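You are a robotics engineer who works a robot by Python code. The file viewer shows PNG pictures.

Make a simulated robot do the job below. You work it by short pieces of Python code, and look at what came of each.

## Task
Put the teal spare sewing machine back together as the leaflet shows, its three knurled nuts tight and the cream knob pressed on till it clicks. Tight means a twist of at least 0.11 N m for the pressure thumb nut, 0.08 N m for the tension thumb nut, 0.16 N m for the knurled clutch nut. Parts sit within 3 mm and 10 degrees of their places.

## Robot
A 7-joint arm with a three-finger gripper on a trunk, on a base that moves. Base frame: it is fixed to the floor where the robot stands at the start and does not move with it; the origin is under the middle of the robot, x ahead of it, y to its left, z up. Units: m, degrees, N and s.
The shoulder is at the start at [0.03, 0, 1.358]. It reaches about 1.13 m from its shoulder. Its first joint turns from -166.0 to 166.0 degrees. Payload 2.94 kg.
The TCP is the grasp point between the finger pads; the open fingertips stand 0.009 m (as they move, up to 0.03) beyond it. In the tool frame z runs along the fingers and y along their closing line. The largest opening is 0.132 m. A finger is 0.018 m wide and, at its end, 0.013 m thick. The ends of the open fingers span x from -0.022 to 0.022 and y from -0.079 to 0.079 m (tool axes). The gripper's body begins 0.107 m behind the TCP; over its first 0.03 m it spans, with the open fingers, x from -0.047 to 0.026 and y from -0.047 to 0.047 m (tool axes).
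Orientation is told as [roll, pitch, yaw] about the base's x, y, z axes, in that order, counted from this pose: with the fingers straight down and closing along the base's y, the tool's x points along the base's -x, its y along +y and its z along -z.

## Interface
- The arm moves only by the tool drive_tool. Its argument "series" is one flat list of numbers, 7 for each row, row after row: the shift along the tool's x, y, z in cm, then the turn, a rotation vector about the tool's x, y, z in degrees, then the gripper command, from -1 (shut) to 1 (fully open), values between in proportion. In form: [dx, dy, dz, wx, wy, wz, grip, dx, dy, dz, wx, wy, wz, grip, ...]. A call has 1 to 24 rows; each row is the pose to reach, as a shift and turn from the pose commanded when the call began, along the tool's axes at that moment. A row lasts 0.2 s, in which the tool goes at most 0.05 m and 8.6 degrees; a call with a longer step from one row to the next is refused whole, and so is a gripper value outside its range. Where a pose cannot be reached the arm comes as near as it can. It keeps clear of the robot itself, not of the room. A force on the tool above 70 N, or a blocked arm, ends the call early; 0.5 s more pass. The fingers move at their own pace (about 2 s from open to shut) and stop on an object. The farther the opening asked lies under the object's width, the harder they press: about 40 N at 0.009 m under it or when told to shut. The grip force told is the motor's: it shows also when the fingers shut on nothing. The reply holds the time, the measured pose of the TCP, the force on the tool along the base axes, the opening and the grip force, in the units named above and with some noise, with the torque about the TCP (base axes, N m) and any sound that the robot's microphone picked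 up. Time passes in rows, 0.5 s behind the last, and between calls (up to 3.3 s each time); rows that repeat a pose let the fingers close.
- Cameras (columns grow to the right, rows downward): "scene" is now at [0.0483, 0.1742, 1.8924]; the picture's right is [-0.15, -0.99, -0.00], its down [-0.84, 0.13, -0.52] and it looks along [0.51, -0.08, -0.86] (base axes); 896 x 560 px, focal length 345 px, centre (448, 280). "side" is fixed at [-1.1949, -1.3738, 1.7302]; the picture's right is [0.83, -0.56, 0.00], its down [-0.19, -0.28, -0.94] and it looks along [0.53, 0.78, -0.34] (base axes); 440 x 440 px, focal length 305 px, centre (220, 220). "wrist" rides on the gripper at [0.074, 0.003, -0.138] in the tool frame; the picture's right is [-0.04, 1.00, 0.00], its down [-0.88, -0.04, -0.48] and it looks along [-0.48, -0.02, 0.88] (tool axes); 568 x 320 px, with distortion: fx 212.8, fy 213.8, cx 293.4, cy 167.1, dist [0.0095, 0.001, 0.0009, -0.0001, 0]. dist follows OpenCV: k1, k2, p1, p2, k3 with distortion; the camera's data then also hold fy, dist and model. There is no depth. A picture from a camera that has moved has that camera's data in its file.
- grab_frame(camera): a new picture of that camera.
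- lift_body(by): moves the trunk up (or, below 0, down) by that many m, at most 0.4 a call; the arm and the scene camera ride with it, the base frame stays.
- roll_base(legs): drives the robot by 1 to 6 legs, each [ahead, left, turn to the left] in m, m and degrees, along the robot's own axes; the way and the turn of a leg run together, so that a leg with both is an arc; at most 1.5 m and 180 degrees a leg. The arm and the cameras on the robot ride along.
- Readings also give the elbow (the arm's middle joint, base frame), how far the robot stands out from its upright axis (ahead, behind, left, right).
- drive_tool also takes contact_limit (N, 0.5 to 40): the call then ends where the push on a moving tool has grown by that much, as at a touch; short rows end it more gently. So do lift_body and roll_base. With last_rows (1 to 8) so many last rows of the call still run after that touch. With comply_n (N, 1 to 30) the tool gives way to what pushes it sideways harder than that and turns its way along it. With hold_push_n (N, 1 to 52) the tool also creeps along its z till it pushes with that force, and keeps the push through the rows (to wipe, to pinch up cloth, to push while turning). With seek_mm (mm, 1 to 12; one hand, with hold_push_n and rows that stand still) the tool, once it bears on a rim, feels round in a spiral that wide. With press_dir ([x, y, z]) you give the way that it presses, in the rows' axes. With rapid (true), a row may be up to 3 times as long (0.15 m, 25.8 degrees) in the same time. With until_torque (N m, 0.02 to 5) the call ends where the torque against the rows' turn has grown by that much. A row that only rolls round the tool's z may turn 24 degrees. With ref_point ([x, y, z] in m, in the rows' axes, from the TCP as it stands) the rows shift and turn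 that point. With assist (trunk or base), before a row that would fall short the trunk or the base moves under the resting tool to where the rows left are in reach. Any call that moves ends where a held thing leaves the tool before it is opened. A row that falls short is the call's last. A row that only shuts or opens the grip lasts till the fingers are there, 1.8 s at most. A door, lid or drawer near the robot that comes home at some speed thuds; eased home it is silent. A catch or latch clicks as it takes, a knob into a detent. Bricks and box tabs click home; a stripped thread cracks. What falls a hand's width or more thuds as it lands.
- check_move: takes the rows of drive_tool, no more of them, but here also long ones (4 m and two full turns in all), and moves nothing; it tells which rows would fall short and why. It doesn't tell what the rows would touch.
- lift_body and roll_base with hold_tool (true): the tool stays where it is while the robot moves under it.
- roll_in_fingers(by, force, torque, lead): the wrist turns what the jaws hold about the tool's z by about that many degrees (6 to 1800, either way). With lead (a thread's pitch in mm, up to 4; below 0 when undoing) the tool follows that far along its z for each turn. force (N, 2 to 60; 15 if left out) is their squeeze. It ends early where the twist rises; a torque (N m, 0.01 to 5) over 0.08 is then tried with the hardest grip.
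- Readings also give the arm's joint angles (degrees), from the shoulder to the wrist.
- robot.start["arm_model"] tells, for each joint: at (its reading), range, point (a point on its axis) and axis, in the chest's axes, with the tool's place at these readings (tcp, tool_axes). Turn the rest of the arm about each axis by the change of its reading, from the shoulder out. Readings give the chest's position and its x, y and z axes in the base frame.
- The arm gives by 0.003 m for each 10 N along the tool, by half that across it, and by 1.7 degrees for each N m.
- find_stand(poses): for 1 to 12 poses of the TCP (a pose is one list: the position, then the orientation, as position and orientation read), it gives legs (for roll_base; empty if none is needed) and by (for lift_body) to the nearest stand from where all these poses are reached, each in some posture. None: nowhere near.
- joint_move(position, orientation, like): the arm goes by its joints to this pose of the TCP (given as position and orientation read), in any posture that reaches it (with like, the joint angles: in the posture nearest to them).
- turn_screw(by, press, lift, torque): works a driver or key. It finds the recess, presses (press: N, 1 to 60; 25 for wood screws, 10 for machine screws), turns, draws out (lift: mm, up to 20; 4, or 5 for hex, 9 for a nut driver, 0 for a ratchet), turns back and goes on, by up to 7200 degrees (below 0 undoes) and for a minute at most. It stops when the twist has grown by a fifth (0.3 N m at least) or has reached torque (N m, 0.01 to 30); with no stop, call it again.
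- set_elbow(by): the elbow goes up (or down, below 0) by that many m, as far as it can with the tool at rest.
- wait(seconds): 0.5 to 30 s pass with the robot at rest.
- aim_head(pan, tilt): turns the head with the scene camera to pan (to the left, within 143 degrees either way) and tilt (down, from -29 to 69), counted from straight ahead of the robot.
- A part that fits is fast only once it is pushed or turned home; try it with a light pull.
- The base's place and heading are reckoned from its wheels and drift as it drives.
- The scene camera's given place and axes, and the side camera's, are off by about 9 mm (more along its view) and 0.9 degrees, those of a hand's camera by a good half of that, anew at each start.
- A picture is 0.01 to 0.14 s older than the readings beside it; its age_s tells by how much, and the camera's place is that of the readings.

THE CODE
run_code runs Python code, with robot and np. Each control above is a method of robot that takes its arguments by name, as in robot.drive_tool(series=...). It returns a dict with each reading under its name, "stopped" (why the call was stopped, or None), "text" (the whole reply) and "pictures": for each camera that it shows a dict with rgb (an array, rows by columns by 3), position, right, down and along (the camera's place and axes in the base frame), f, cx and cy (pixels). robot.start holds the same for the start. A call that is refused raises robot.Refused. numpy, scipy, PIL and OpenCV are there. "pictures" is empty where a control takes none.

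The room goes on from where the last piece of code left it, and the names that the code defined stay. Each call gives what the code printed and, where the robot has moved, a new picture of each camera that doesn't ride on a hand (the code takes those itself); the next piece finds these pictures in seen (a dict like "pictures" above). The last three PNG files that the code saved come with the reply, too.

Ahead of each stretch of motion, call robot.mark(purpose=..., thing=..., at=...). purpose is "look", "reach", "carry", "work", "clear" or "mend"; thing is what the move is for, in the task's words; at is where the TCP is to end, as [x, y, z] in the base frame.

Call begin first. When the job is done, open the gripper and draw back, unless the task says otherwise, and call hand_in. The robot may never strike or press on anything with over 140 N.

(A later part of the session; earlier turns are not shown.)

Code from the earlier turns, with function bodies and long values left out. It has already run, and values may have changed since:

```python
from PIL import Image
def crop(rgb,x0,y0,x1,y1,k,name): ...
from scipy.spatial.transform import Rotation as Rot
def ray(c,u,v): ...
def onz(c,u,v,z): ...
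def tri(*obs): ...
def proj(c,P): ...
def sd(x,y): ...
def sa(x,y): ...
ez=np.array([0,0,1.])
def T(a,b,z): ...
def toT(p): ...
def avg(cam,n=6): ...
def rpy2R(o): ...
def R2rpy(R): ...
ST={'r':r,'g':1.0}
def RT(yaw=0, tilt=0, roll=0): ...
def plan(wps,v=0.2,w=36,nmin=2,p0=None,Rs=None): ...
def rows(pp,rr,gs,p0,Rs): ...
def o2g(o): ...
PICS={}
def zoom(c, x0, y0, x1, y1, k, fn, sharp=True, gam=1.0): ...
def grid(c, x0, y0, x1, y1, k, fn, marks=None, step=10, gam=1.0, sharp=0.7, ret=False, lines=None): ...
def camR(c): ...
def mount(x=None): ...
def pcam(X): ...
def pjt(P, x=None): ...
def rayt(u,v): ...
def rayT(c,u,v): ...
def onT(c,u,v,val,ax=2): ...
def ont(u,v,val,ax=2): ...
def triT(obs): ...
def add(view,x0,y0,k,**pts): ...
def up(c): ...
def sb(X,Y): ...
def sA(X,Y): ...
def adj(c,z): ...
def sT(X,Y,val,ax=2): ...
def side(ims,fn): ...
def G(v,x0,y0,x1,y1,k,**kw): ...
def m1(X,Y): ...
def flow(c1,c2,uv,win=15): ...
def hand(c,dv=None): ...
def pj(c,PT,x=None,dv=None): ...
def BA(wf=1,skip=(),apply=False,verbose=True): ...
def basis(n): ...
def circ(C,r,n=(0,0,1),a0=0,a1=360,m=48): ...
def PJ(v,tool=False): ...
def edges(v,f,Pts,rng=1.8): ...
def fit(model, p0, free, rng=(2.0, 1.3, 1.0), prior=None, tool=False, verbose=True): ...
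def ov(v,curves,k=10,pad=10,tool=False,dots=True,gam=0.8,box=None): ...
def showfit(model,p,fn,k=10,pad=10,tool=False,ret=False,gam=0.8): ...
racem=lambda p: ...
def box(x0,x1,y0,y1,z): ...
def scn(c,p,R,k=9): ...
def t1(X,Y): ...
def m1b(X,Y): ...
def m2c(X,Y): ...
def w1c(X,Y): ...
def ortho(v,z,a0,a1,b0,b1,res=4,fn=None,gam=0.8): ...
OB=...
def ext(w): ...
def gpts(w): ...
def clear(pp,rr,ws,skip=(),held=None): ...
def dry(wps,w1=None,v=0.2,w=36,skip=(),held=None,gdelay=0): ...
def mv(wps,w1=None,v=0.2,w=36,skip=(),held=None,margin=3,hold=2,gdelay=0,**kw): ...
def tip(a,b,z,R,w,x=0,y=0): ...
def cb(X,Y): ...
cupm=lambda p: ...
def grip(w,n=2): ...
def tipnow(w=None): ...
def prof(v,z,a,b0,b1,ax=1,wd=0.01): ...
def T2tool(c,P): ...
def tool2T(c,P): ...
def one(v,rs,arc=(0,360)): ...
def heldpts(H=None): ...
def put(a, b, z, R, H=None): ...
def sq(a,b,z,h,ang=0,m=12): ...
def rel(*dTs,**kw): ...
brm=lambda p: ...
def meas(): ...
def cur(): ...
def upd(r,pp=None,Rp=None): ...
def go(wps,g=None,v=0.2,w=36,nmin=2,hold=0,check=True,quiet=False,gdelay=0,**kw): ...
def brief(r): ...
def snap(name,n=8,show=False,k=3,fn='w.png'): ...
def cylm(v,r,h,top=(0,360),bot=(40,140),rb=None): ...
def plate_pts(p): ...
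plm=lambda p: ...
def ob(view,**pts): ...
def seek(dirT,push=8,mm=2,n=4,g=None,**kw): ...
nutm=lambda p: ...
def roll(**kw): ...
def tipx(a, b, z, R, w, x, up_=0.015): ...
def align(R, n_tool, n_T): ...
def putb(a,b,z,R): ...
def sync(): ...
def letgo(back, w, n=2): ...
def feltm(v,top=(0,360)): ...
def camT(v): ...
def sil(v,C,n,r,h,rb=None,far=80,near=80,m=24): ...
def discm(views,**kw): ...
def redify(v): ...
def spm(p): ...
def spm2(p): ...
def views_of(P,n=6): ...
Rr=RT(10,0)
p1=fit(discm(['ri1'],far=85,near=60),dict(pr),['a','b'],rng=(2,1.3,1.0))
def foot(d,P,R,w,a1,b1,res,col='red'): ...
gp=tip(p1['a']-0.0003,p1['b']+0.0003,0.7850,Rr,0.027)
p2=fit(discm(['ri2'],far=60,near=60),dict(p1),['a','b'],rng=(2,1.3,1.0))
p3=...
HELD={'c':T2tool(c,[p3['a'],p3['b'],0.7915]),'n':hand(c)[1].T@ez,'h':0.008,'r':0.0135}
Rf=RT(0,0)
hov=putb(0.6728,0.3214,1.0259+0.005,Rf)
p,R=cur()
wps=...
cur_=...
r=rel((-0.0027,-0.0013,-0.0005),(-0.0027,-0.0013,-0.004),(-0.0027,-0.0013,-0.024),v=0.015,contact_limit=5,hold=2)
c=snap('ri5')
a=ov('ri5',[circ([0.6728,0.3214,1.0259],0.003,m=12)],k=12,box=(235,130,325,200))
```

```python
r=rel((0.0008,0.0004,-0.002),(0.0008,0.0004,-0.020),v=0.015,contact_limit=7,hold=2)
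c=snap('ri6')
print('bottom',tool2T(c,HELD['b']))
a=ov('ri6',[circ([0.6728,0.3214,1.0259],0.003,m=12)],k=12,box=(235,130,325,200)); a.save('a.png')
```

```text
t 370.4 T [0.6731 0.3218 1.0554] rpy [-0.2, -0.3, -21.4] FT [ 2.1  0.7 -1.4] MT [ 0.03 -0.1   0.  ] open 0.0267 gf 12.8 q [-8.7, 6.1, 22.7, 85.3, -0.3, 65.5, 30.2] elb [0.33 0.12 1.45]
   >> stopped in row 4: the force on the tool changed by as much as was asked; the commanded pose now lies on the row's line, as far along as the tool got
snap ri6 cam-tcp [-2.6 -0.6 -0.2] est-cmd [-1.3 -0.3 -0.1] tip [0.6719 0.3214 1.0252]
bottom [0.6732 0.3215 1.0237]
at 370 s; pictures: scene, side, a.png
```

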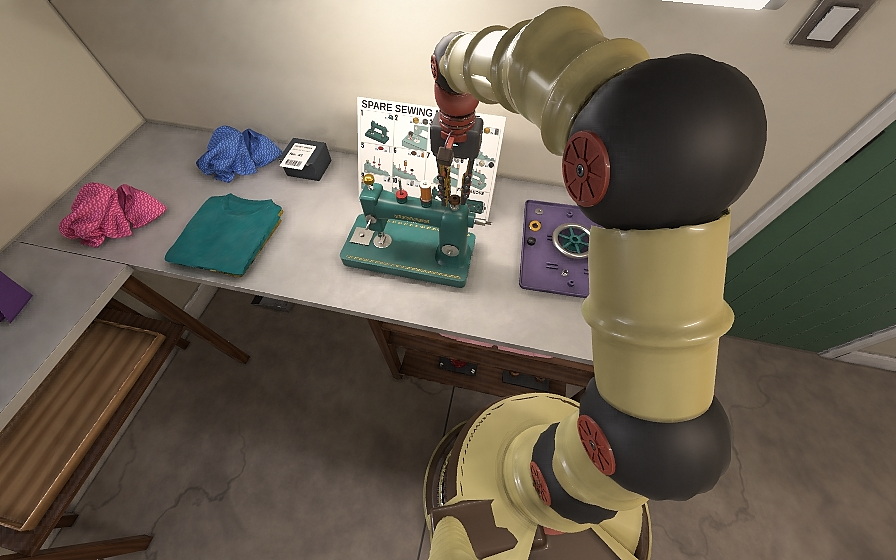

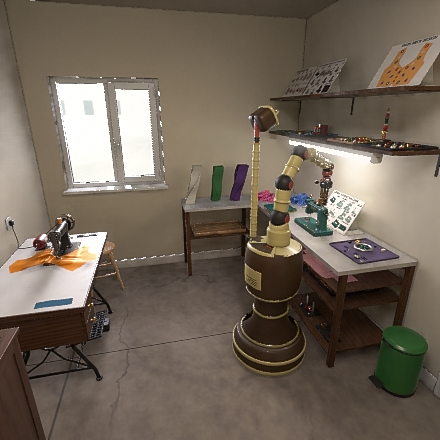

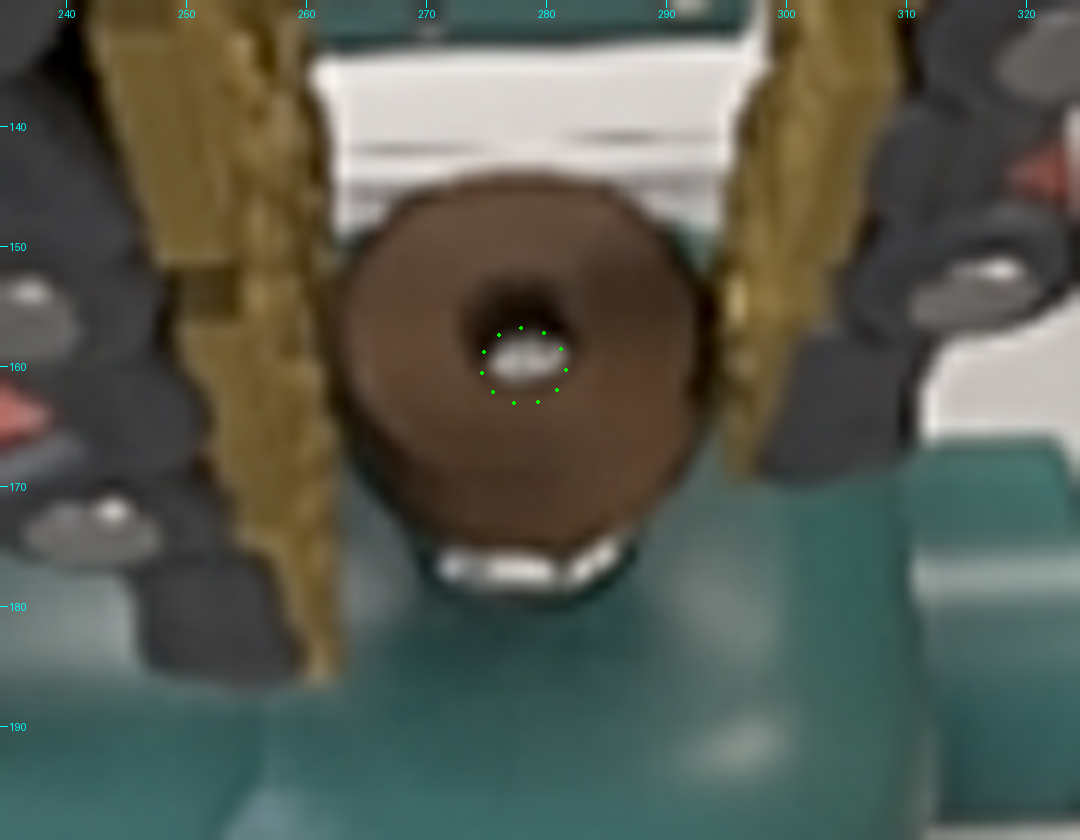

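```python
r=rel((0.001,0.0004,-0.001),(0.001,0.0004,-0.018),v=0.012,contact_limit=12,hold=2)
c=snap('ri7')
print('bottom',tool2T(c,HELD['b']))
a=ov('ri7',[circ([0.6728,0.3214,1.0259],0.003,m=12)],k=12,box=(235,130,325,200)); a.save('a.png')
```

```text
t 372.7 T [0.6721 0.3212 1.0416] rpy [-0.1, -0.1, -21.4] FT [ 0.6 -0.8  4.2] MT [-0.01  0.01  0.02] open 0.0267 gf 12.5 q [-8.7, 6.6, 23.5, 85.7, -0.2, 64.0, 30.2] elb [0.33 0.12 1.46]
snap ri7 cam-tcp [ 0.   0.4 -0.5] est-cmd [ 0.   0.2 -0.2] tip [0.6722 0.3213 1.0113]
bottom [0.6735 0.3214 1.0098]
at 373 s; pictures: scene, side, a.png
```

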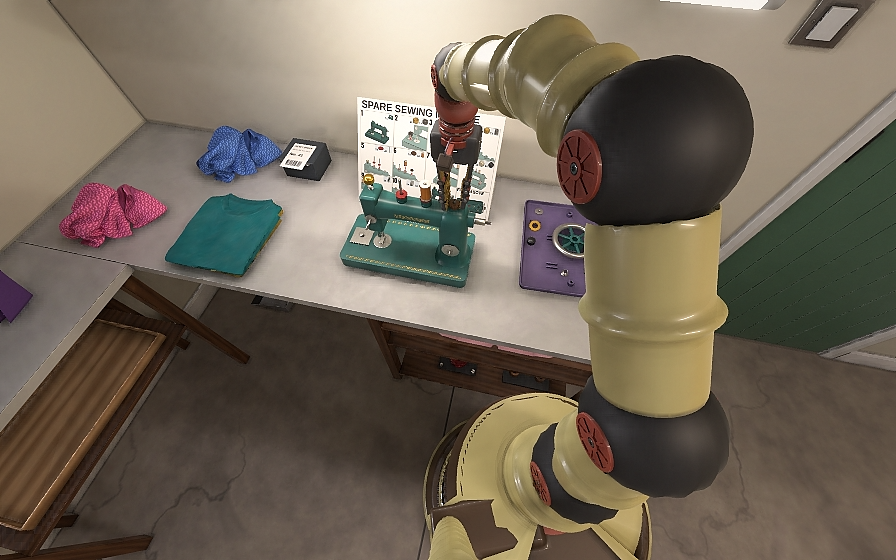

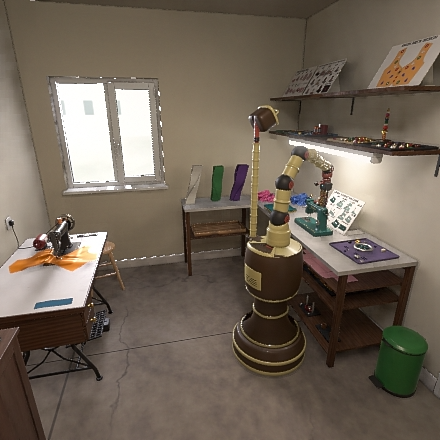

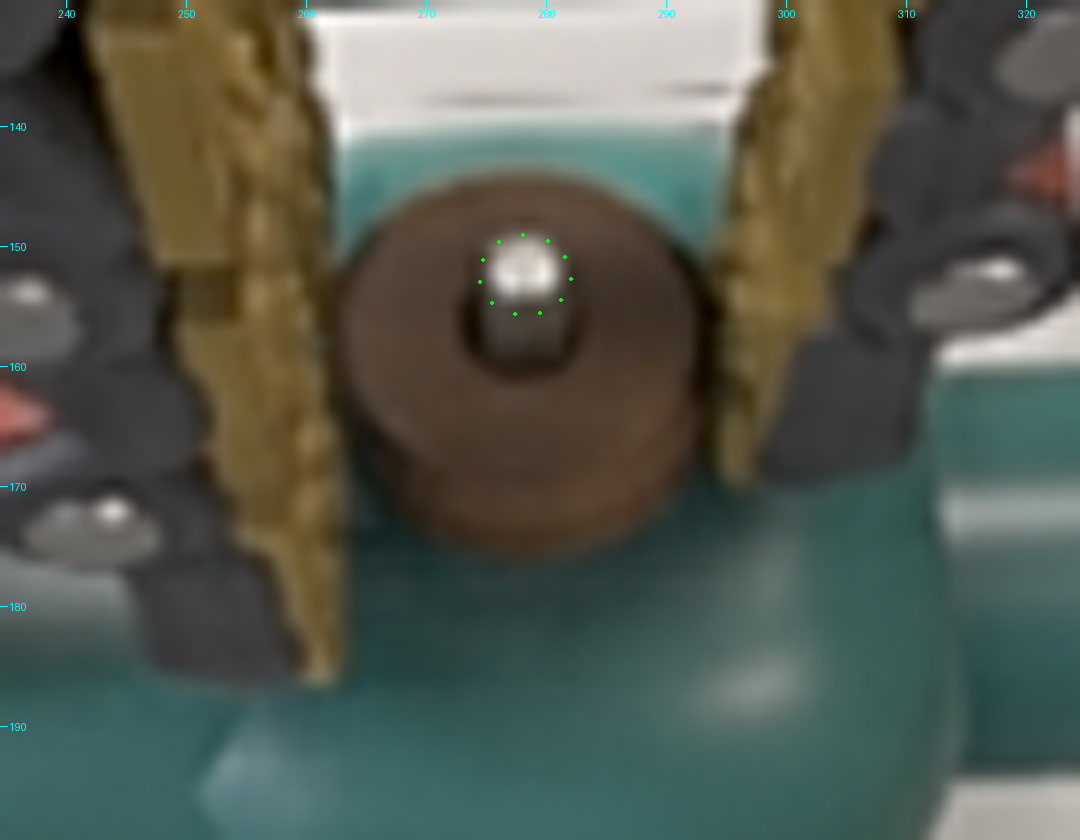

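```python
robot.mark(purpose='work',thing='brown ring',at=[float(x) for x in cur()[0]-T(0,0,0.001)])
r=rel((0,0,-0.005),v=0.008,contact_limit=8,hold=2)
c=snap('ri8')
print('bottom',tool2T(c,HELD['b']))
a=ov('ri8',[circ([0.6728,0.3214,1.0259],0.003,m=12)],k=12,box=(235,130,325,200)); a.save('a.png')
```

```text
t 374.2 T [0.6722 0.3212 1.0416] rpy [-0.1, -0.2, -21.4] FT [ 0.2 -0.6  2.6] MT [-0.05 -0.05 -0.03] open 0.0267 gf 12.3 q [-8.7, 6.6, 23.5, 85.7, -0.2, 63.9, 30.2] elb [0.33 0.13 1.45]
   >> stopped in row 5: the force on the tool changed by as much as was asked; the commanded pose now lies on the row's line, as far along as the tool got
snap ri8 cam-tcp [ 0.   0.4 -0.5] est-cmd [ 0.   0.2 -0.3] tip [0.6723 0.3213 1.0113]
bottom [0.6736 0.3215 1.0098]
at 374 s; pictures: scene, side, a.png
```

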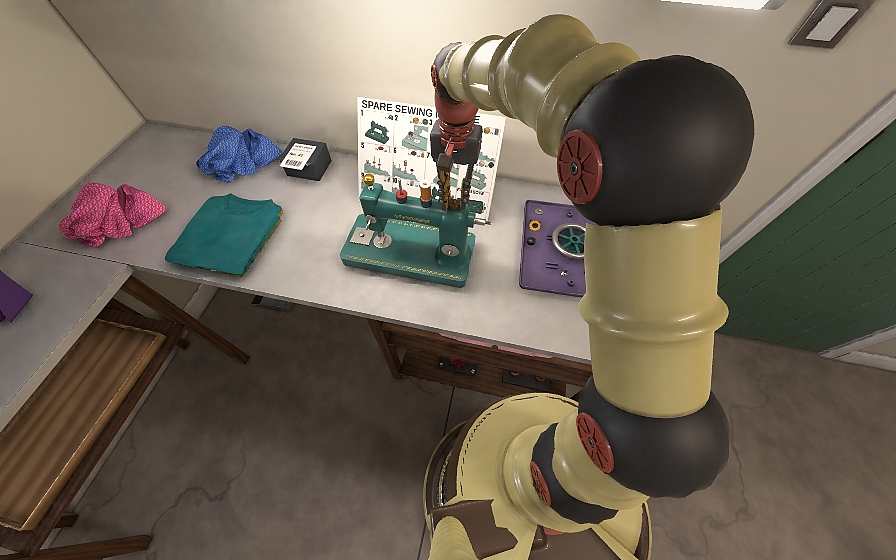

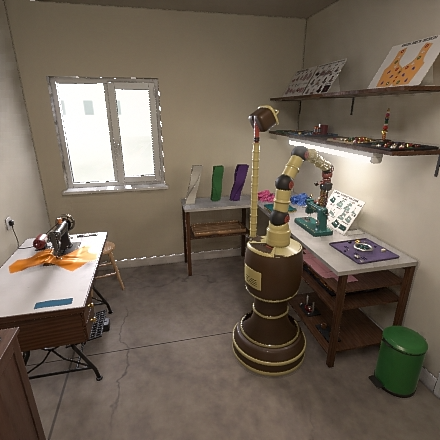

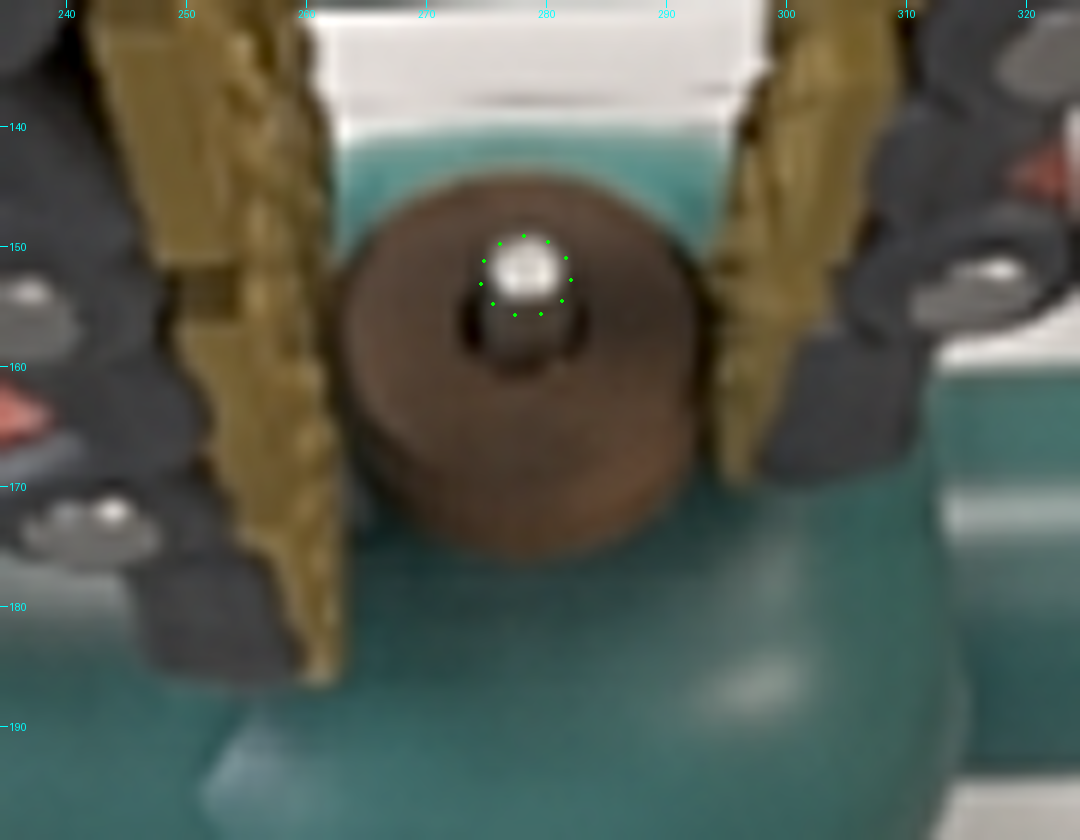

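```python
for v in ['leafR','leafL','m1','m2']: print(v,camT(v))
side([Image.fromarray(up(PICS[v])).resize((568*3//2,320*3//2),Image.LANCZOS) for v in ['leafR','leafL']],'a.png')
print(views_of([0.6897,-0.1725,0.787],8)); print(views_of([0.919,0.0926,0.7856],8)); print(views_of([0.7014,0.003,0.79],8))
```

```text
leafR [0.7035 0.3459 1.1029]
leafL [0.7227 0.4653 1.1172]
m1 [0.503  0.5366 1.1492]
m2 [0.4991 0.3021 1.0967]
[(0.185, 'fe2', [340.0, 170.0]), (0.208, 'fe1', [331.0, 182.0]), (0.232, 'pl2', [434.0, 149.0]), (0.259, 'pl1', [413.0, 168.0]), (0.267, 'pin2', [438.0, 157.0]), (0.267, 'pin3', [438.0, 157.0]), (0.27, 'br3', [273.0, 76.0]), (0.287, 'br1', [273.0, 94.0])]
[(0.197, 'n2', [197.0, 159.0]), (0.22, 'pin9', [180.0, 192.0]), (0.225, 'n1', [205.0, 172.0]), (0.258, 'pin8', [193.0, 207.0]), (0.314, 'ri1', [29.0, 157.0]), (0.315, 'fe5', [48.0, 150.0]), (0.325, 'so2', [274.0, 53.0]), (0.325, 'so3', [274.0, 54.0])]
[(0.161, 'br3', [267.0, 227.0]), (0.187, 'br1', [267.0, 235.0]), (0.188, 'br2', [267.0, 235.0]), (0.203, 'so2', [396.0, 201.0]), (0.203, 'so3', [396.0, 201.0]), (0.215, 'pin2', [260.0, 153.0]), (0.215, 'pin3', [260.0, 153.0]), (0.223, 'cup3', [239.0, 117.0])]
at 374 s; pictures: a.png
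```

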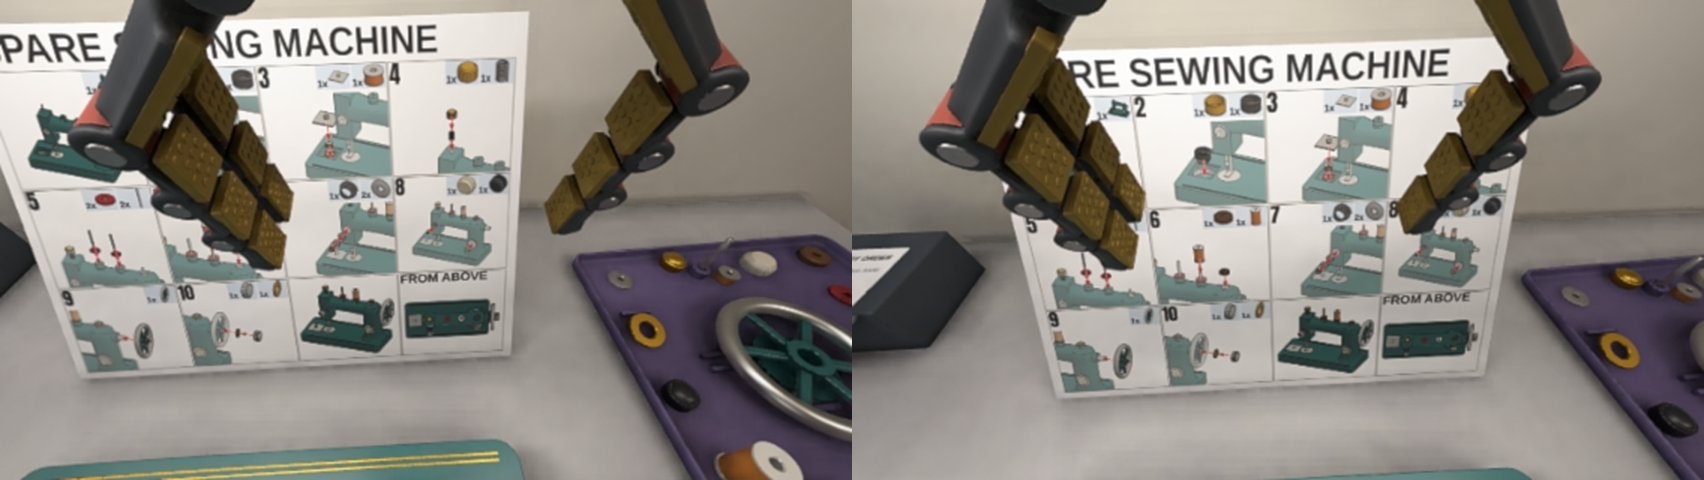

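```python
side([G('leafR',200,115,270,190,12,gam=1.3),G('leafL',278,132,358,205,12,gam=1.3)],'a.png')
ims=[ov(v,[circ([0.6897,-0.1725,0.787],0.0128,m=8)],k=9,pad=6) for v in ['fe2','fe1','pl2','br3']]
ims2=[ov(v,[circ([0.919,0.0926,0.7856],0.0128,m=8)],k=9,pad=6) for v in ['n2','pin9','n1','so2','ri1']]
ims3=[ov(v,[circ([0.7014,0.003,0.788],0.009,m=8)],k=9,pad=8) for v in ['br3','so2','pin2','cup3','br1']]
side(ims,'b.png'); side(ims2,'c.png'); side(ims3,'d.png')
A=[Image.open(x) for x in ['b.png','c.png','d.png']]; o=Image.new('RGB',(max(i.width for i in A),sum(i.height for i in A))); y=0
for i in A: o.paste(i,(0,y)); y+=i.height
print(o.size); o.save('e.png')
import os
for x in ['b.png','c.png','d.png']: os.remove(x)
```

```text
(1692, 1071)
at 374 s; pictures: a.png, e.png
```

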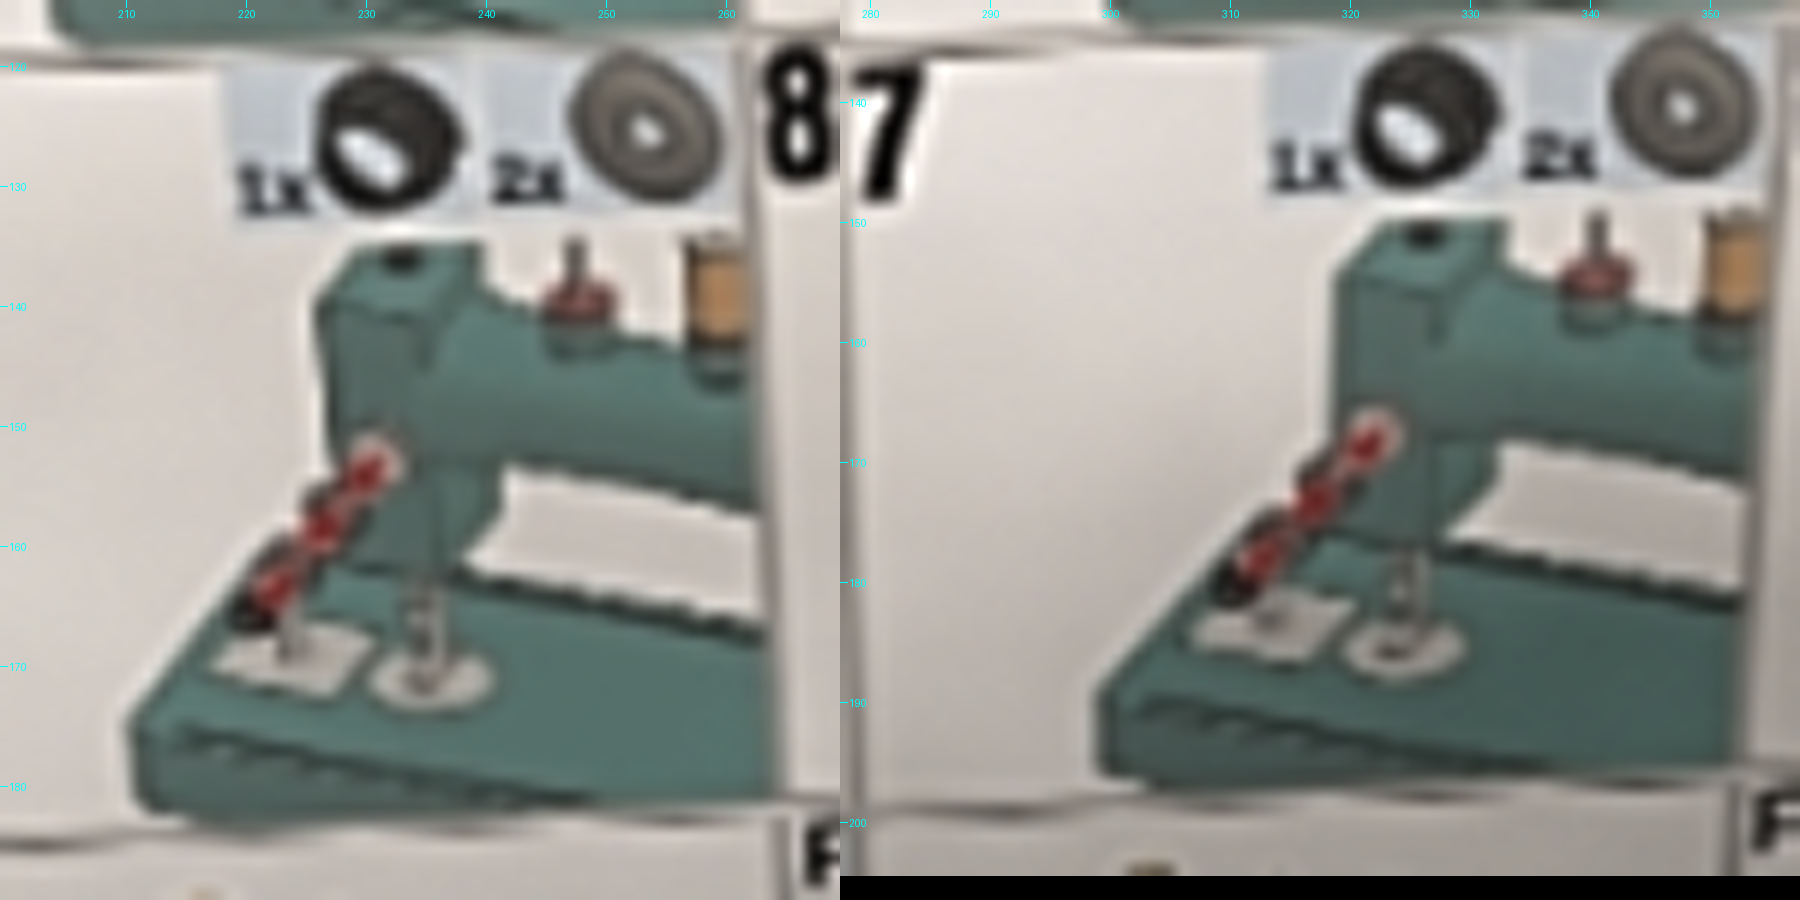

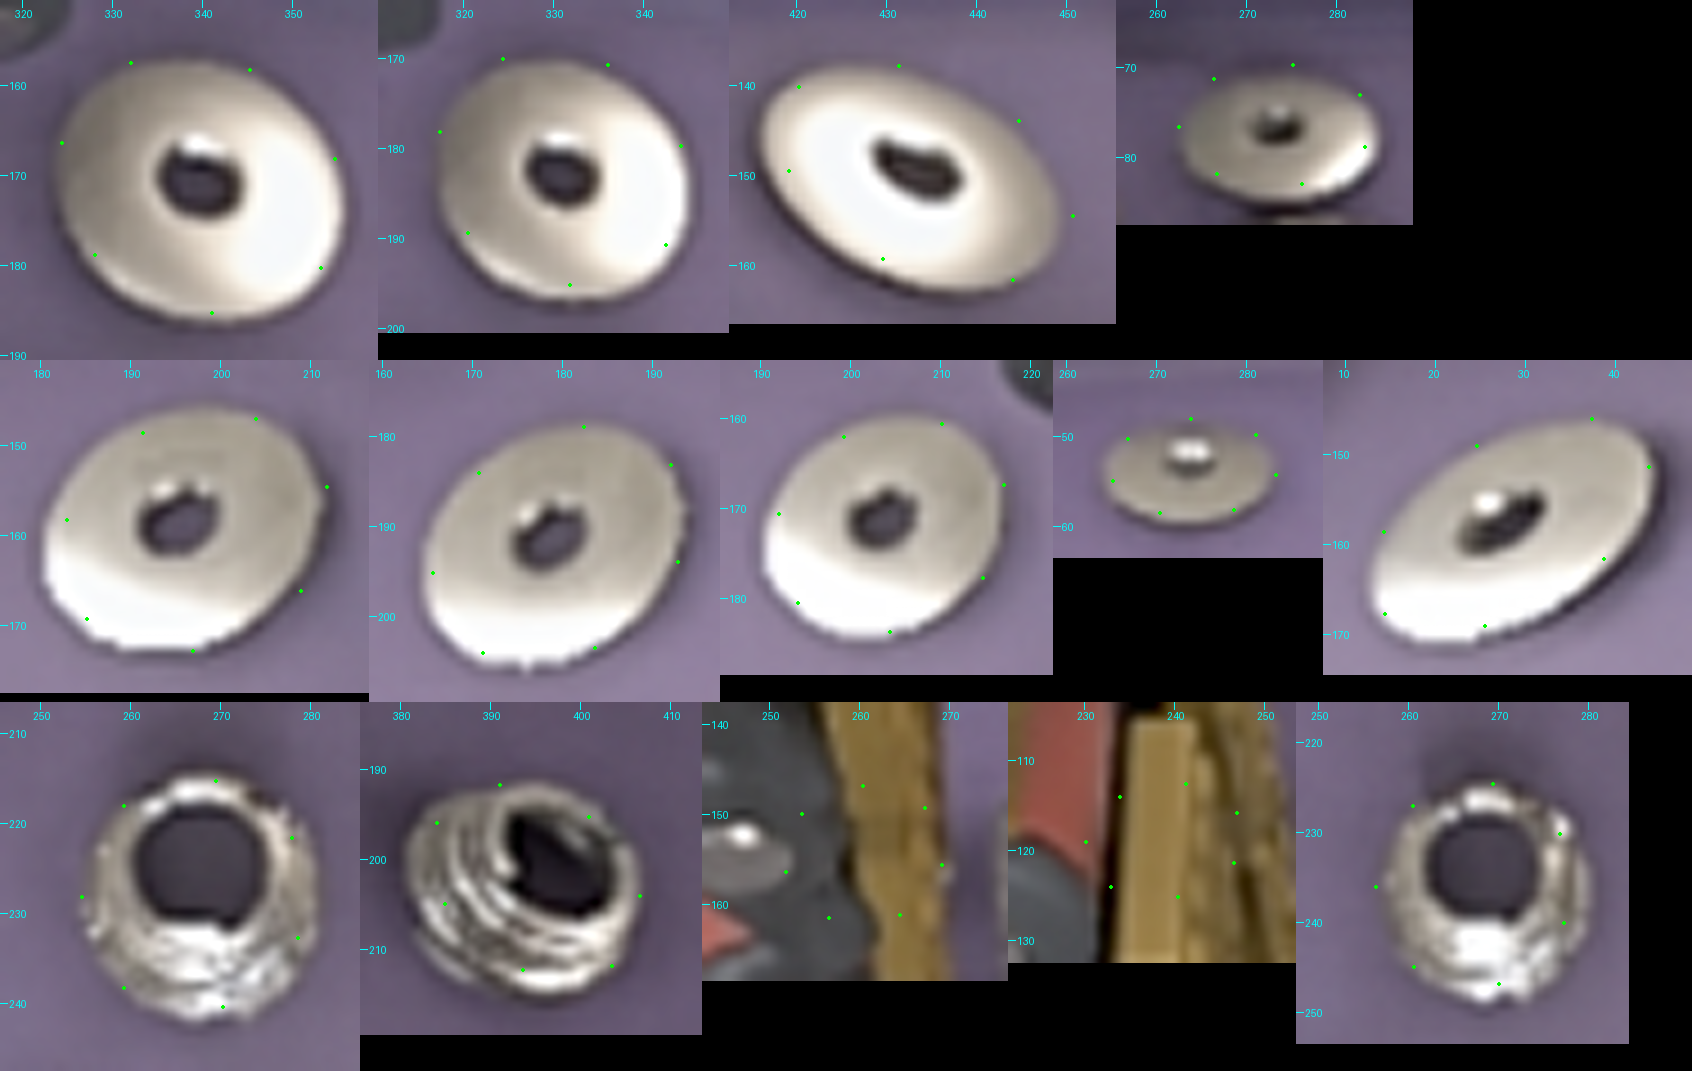

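```python
side([ortho('fe2',0.795,0.64,0.74,-0.215,-0.10,res=7),ortho('fe2',0.7845,0.64,0.74,-0.215,-0.10,res=7)],'a.png')
side([ortho('pin9',0.795,0.87,0.97,0.04,0.15,res=7),ortho('pin9',0.7845,0.87,0.97,0.04,0.15,res=7)],'b.png')
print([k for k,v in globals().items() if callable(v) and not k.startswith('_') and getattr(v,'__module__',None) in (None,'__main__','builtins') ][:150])
print(robot.start['arm_model'])
```

```text
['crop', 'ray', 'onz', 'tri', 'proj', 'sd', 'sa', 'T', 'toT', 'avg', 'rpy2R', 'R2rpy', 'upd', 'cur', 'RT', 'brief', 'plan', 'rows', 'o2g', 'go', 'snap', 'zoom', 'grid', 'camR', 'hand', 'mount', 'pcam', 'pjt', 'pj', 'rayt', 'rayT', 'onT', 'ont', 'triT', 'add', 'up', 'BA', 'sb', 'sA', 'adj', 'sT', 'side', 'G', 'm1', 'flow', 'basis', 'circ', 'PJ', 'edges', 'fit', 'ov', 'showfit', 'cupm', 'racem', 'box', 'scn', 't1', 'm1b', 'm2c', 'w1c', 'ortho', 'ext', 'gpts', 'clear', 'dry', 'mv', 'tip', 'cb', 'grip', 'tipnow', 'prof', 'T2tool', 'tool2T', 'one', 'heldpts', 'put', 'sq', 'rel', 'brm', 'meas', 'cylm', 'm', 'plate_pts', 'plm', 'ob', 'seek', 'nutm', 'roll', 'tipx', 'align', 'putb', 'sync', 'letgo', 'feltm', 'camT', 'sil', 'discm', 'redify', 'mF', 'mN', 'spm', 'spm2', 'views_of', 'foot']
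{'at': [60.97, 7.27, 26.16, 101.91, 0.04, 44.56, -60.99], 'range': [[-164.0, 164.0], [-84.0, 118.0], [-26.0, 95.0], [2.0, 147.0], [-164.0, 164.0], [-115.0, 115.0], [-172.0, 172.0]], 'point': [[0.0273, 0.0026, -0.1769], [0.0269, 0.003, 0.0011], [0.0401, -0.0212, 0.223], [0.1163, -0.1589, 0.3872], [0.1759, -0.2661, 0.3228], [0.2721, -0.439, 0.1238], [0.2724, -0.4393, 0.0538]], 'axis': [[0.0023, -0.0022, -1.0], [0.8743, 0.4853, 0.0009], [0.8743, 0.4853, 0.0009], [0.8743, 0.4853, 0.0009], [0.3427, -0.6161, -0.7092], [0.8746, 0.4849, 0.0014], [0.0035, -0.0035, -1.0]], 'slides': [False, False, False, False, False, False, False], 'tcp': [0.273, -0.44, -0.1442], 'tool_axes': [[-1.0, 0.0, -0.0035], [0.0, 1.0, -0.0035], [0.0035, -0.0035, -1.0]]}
at 374 s; pictures: a.png, b.png
```

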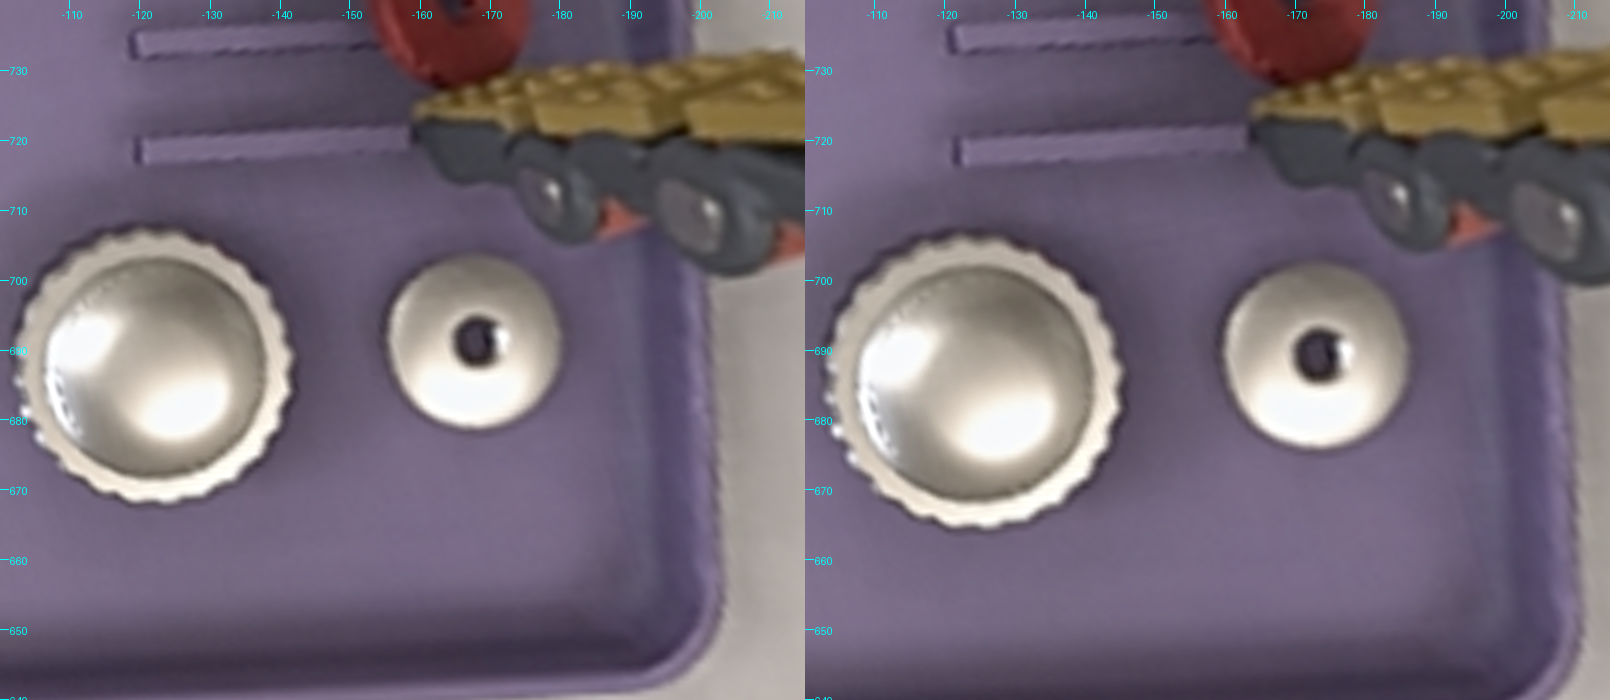

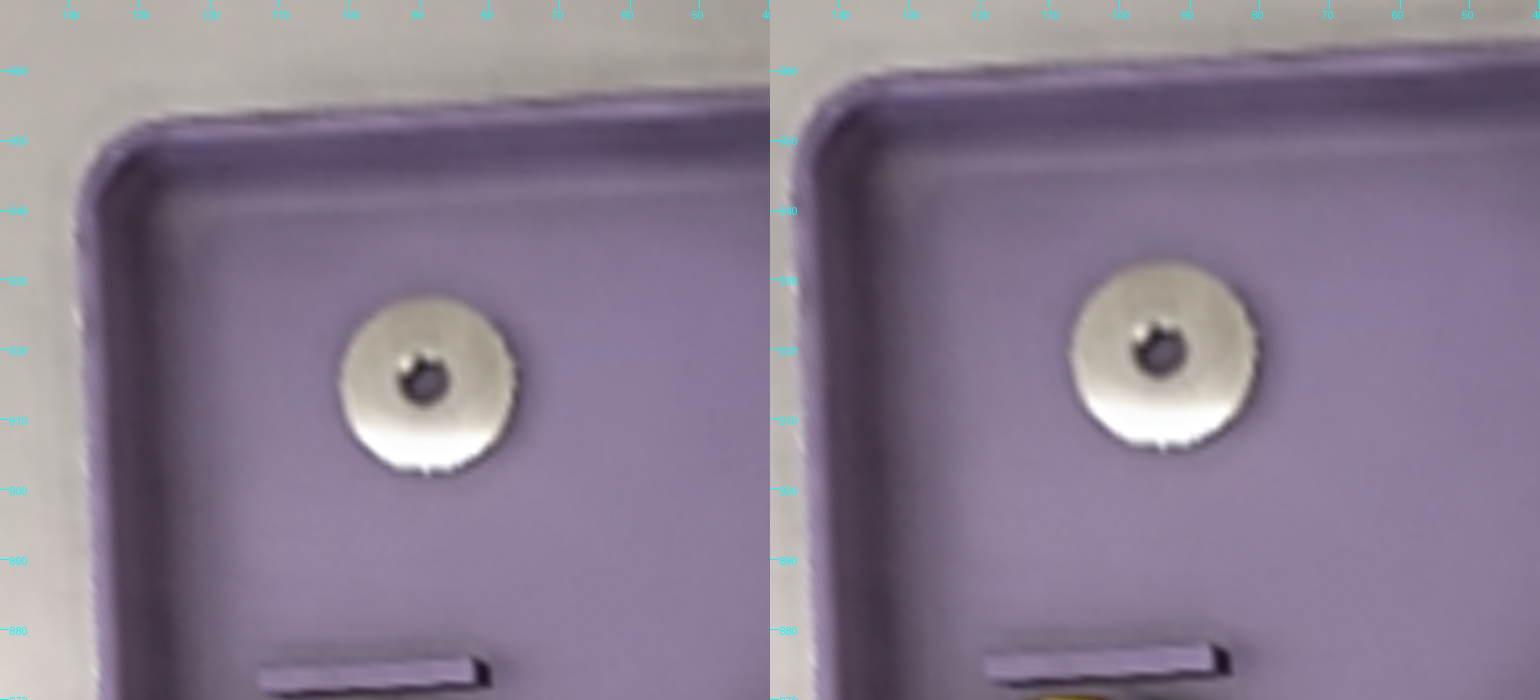

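```python
AM=robot.start['arm_model']
print({k:v for k,v in ST['r'].items() if k not in ('pictures','text')})
print(ST['r']['text'])
```

```text
{'stopped': "stopped in row 5: the force on the tool changed by as much as was asked; the commanded pose now lies on the row's line, as far along as the tool got", 'time': 374.2, 'position': [0.743, 0.0551, 1.0416], 'orientation': [-0.1, -0.2, -21.4], 'contact_force': [0.0, -0.6, 2.6], 'ft_torque': [-0.06, -0.03, -0.03], 'opening': 0.0267, 'grasp_force': 12.3, 'joint angles': [-8.7, 6.6, 23.5, 85.7, -0.2, 63.9, 30.2], 'elbow': [0.3508, -0.0012, 1.4542], "joints allow a turn about the tool's z of": [140.0, -200.0], 'trunk travel left (down, up)': [-0.124, 0.416], 'robot x, y, heading': [0.1501, -0.0316, -0.1], 'stands out': [0.645, 0.282, 0.276, 0.27], 'chest position': [0.1543, -0.0293, 1.0583], 'chest axes': [[1.0, 0.0006, -0.004], [-0.0006, 1.0, -0.0014], [0.004, 0.0014, 1.0]], 'head pan, tilt': [-8.9, 58.6], 'stopped in row 5': "the force on the tool changed by as much as was asked; the commanded pose now lies on the row's line, as far along as the tool got"}
time: 374.2
position: [0.743, 0.0551, 1.0416]
orientation: [-0.1, -0.2, -21.4]
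contact_force: [0.0, -0.6, 2.6]
ft_torque: [-0.06, -0.03, -0.03]
opening: 0.0267
grasp_force: 12.3
joint angles: [-8.7, 6.6, 23.5, 85.7, -0.2, 63.9, 30.2]
elbow: [0.3508, -0.0012, 1.4542]
joints allow a turn about the tool's z of: [140.0, -200.0]
trunk travel left (down, up): [-0.124, 0.416]
robot x, y, heading: [0.1501, -0.0316, -0.1]
stands out: [0.645, 0.282, 0.276, 0.27]
chest position: [0.1543, -0.0293, 1.0583]
chest axes: [[1.0, 0.0006, -0.004], [-0.0006, 1.0, -0.0014], [0.004, 0.0014, 1.0]]
head pan, tilt: [-8.9, 58.6]
stopped in row 5: the force on the tool changed by as much as was asked; the commanded pose now lies on the row's line, as far along as the tool got
at 374 s; pictures: none, as the robot has not moved
```

```python
QA=np.array(AM['at']); PA=np.array(AM['point']); AX=np.array(AM['axis']); AX=AX/np.linalg.norm(AX,axis=1)[:,None]; QR=np.array(AM['range'])
def fk(q,r=None):
    r=r or ST['r']; C=np.array(r['chest axes']).T; o=np.array(r['chest position'])
    R=np.eye(3); t=np.zeros(3); J=[]
    for i in range(7):
        J.append(R@PA[i]+t); Ri=Rot.from_rotvec(AX[i]*np.radians(q[i]-QA[i])).as_matrix()
        t=R@(PA[i]-Ri@PA[i])+t; R=R@Ri
    return o+C@(R@np.array(AM['tcp'])+t), C@R@np.array(AM['tool_axes']).T, o+np.array(J)@C.T
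def ik(p,R,q0,r=None):
    q=np.array(q0,float)
    for it in range(60):
        p1,R1,_=fk(q,r); e=np.r_[p-p1,0.3*Rot.from_matrix(R@R1.T).as_rotvec()]
        if np.linalg.norm(e)<1e-5: break
        J=np.zeros((6,7))
        for i in range(7):
            d=q.copy(); d[i]+=0.01; p2,R2,_=fk(d,r); J[:,i]=np.r_[p2-p1,0.3*Rot.from_matrix(R2@R1.T).as_rotvec()]/0.01
        dq=J.T@np.linalg.solve(J@J.T+1e-8*np.eye(6),e); q=q+dq*min(1,10/max(abs(dq)))
    return q
def simq(wps,every=3,q0=None,r=None):
    pp,rr=plan(wps,0.2,36); q=np.array(q0 if q0 is not None else ST['r']['joint angles'],float); out=[]
    for i,(p,R) in enumerate(zip(pp,rr)):
        q=ik(p,R,q,r); out.append(q)
        if i%every==0 or i==len(pp)-1:
            J=fk(q,r)[2]; print(i,toT(p).round(3),q.round(0),'elb',toT(J[3]).round(2),'wr',toT(J[5]).round(2))
    return np.array(out)
q=ST['r']['joint angles']; print(fk(q)[0],ST['r']['position'])
Rh=RT(0,90)
wps=[(T(0.62,0.35,1.09),RT(0,10)),(T(0.56,0.47,1.02),RT(0,55)),(tip(0.595,0.525,0.9475,Rh,0.026),Rh)]
Q=simq(wps)
def chk(wps):
    p0,Rs=cur(); pp,rr=plan(wps,0.2,36); idx=np.unique(np.linspace(0,len(pp)-1,min(24,len(pp))).round().astype(int))
    print(robot.check_move(series=rows(pp[idx],rr[idx],[ST['g']]*len(idx),p0,Rs))['text'])
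chk(wps)
```

```text
[0.7396 0.0587 1.0426] [0.743, 0.0551, 1.0416]
0 [0.664 0.325 1.05 ] [-9.  5. 23. 86. -1. 63. 31.] elb [0.32 0.13 1.46] wr [0.66 0.33 1.32]
3 [0.604 0.37  1.086] [-22.  -7.  26.  96. -15.  53.  52.] elb [0.24 0.1  1.48] wr [0.52 0.37 1.34]
6 [0.569 0.432 1.051] [-39. -12.  36. 100. -51.  45.  95.] elb [0.22 0.12 1.46] wr [0.4  0.43 1.26]
9 [0.56  0.482 1.009] [-50.  -7.  50.  94. -82.  57. 130.] elb [0.23 0.19 1.42] wr [0.33 0.48 1.14]
12 [0.562 0.516 0.964] [-55.   6.  60.  84. -98.  77. 150.] elb [0.24 0.28 1.33] wr [0.3  0.52 1.  ]
14 [0.565 0.525 0.948] [ -55.   12.   62.   79. -102.   84.  154.] elb [0.24 0.31 1.3 ] wr [0.3  0.52 0.95]
every row is in reach
at 374 s; pictures: scene, side
```

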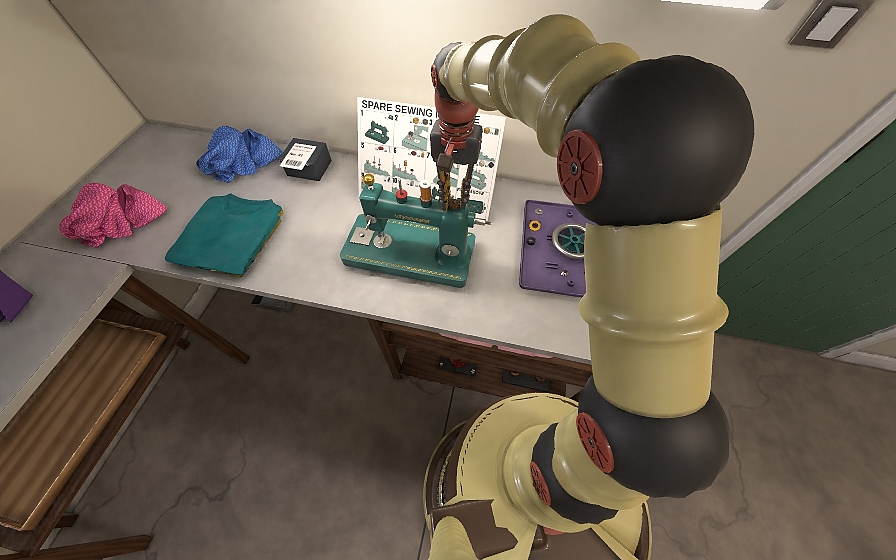

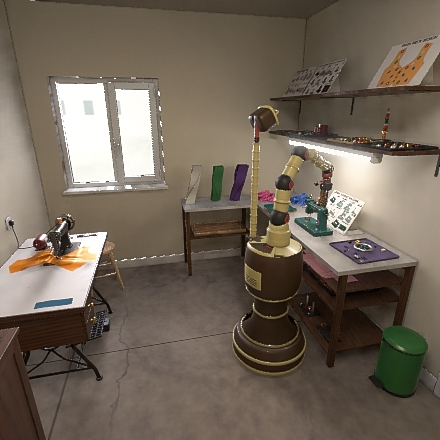

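```python
robot.mark(purpose='clear',thing='brown ring',at=[float(x) for x in cur()[0]])
letgo((0,0,0.0005),0.036,n=2)
OB['winder']=(0.670,0.677,0.318,0.325,1.0,1.028); OB['ring']=(0.659,0.687,0.3079,0.3349,1.0,1.018)
Rd=RT(0,0)
gp=tip(0.9188,0.0935,0.7845,Rd,0.035)
hov=gp+T(0,0,0.018)
robot.mark(purpose='reach',thing='tension disc',at=[float(x) for x in gp])
p,R=cur()
wps=[(p+T(0,-0.001,0.022),R),(T(0.68,0.26,1.075),R),(T(0.75,0.15,1.0),R),(T(0.88,0.098,0.89),R),(hov,Rd)]
r=mv(wps,w1=0.035,v=0.2,margin=2,gdelay=5,skip=('arm','pillar'))
c=snap('d1',show=True)
```

```text
t 375.3 T [0.6721 0.3215 1.0419] rpy [-0.2, -0.1, -21.4] FT [-0.1  0.2  0.2] MT [0.01 0.01 0.02] open 0.0361 gf 0.1 q [-8.7, 6.6, 23.5, 85.7, -0.3, 64.0, 30.2] elb [0.33 0.13 1.45]
clearance mm {'ring': 7.8, 'winder': 12.1, 'spool': 13.7, 'lamp': 18.8, 'table': 23.5, 'pin2': 24.7}
t 379.3 T [0.9165 0.0927 0.8306] rpy [-0.1, 0.2, -21.4] FT [ 0.3 -0.  -0. ] MT [0.01 0.03 0.01] open 0.0361 gf 0.1 q [17.1, 40.9, 22.1, 59.7, 0.1, 57.0, 4.3] elb [0.54 0.07 1.29]
snap d1 cam-tcp [0.1 1.1 1.6] est-cmd [-1.1  0.1  0. ] tip [0.9165 0.0932 0.8017]
at 379 s; pictures: scene, side, w.png
```

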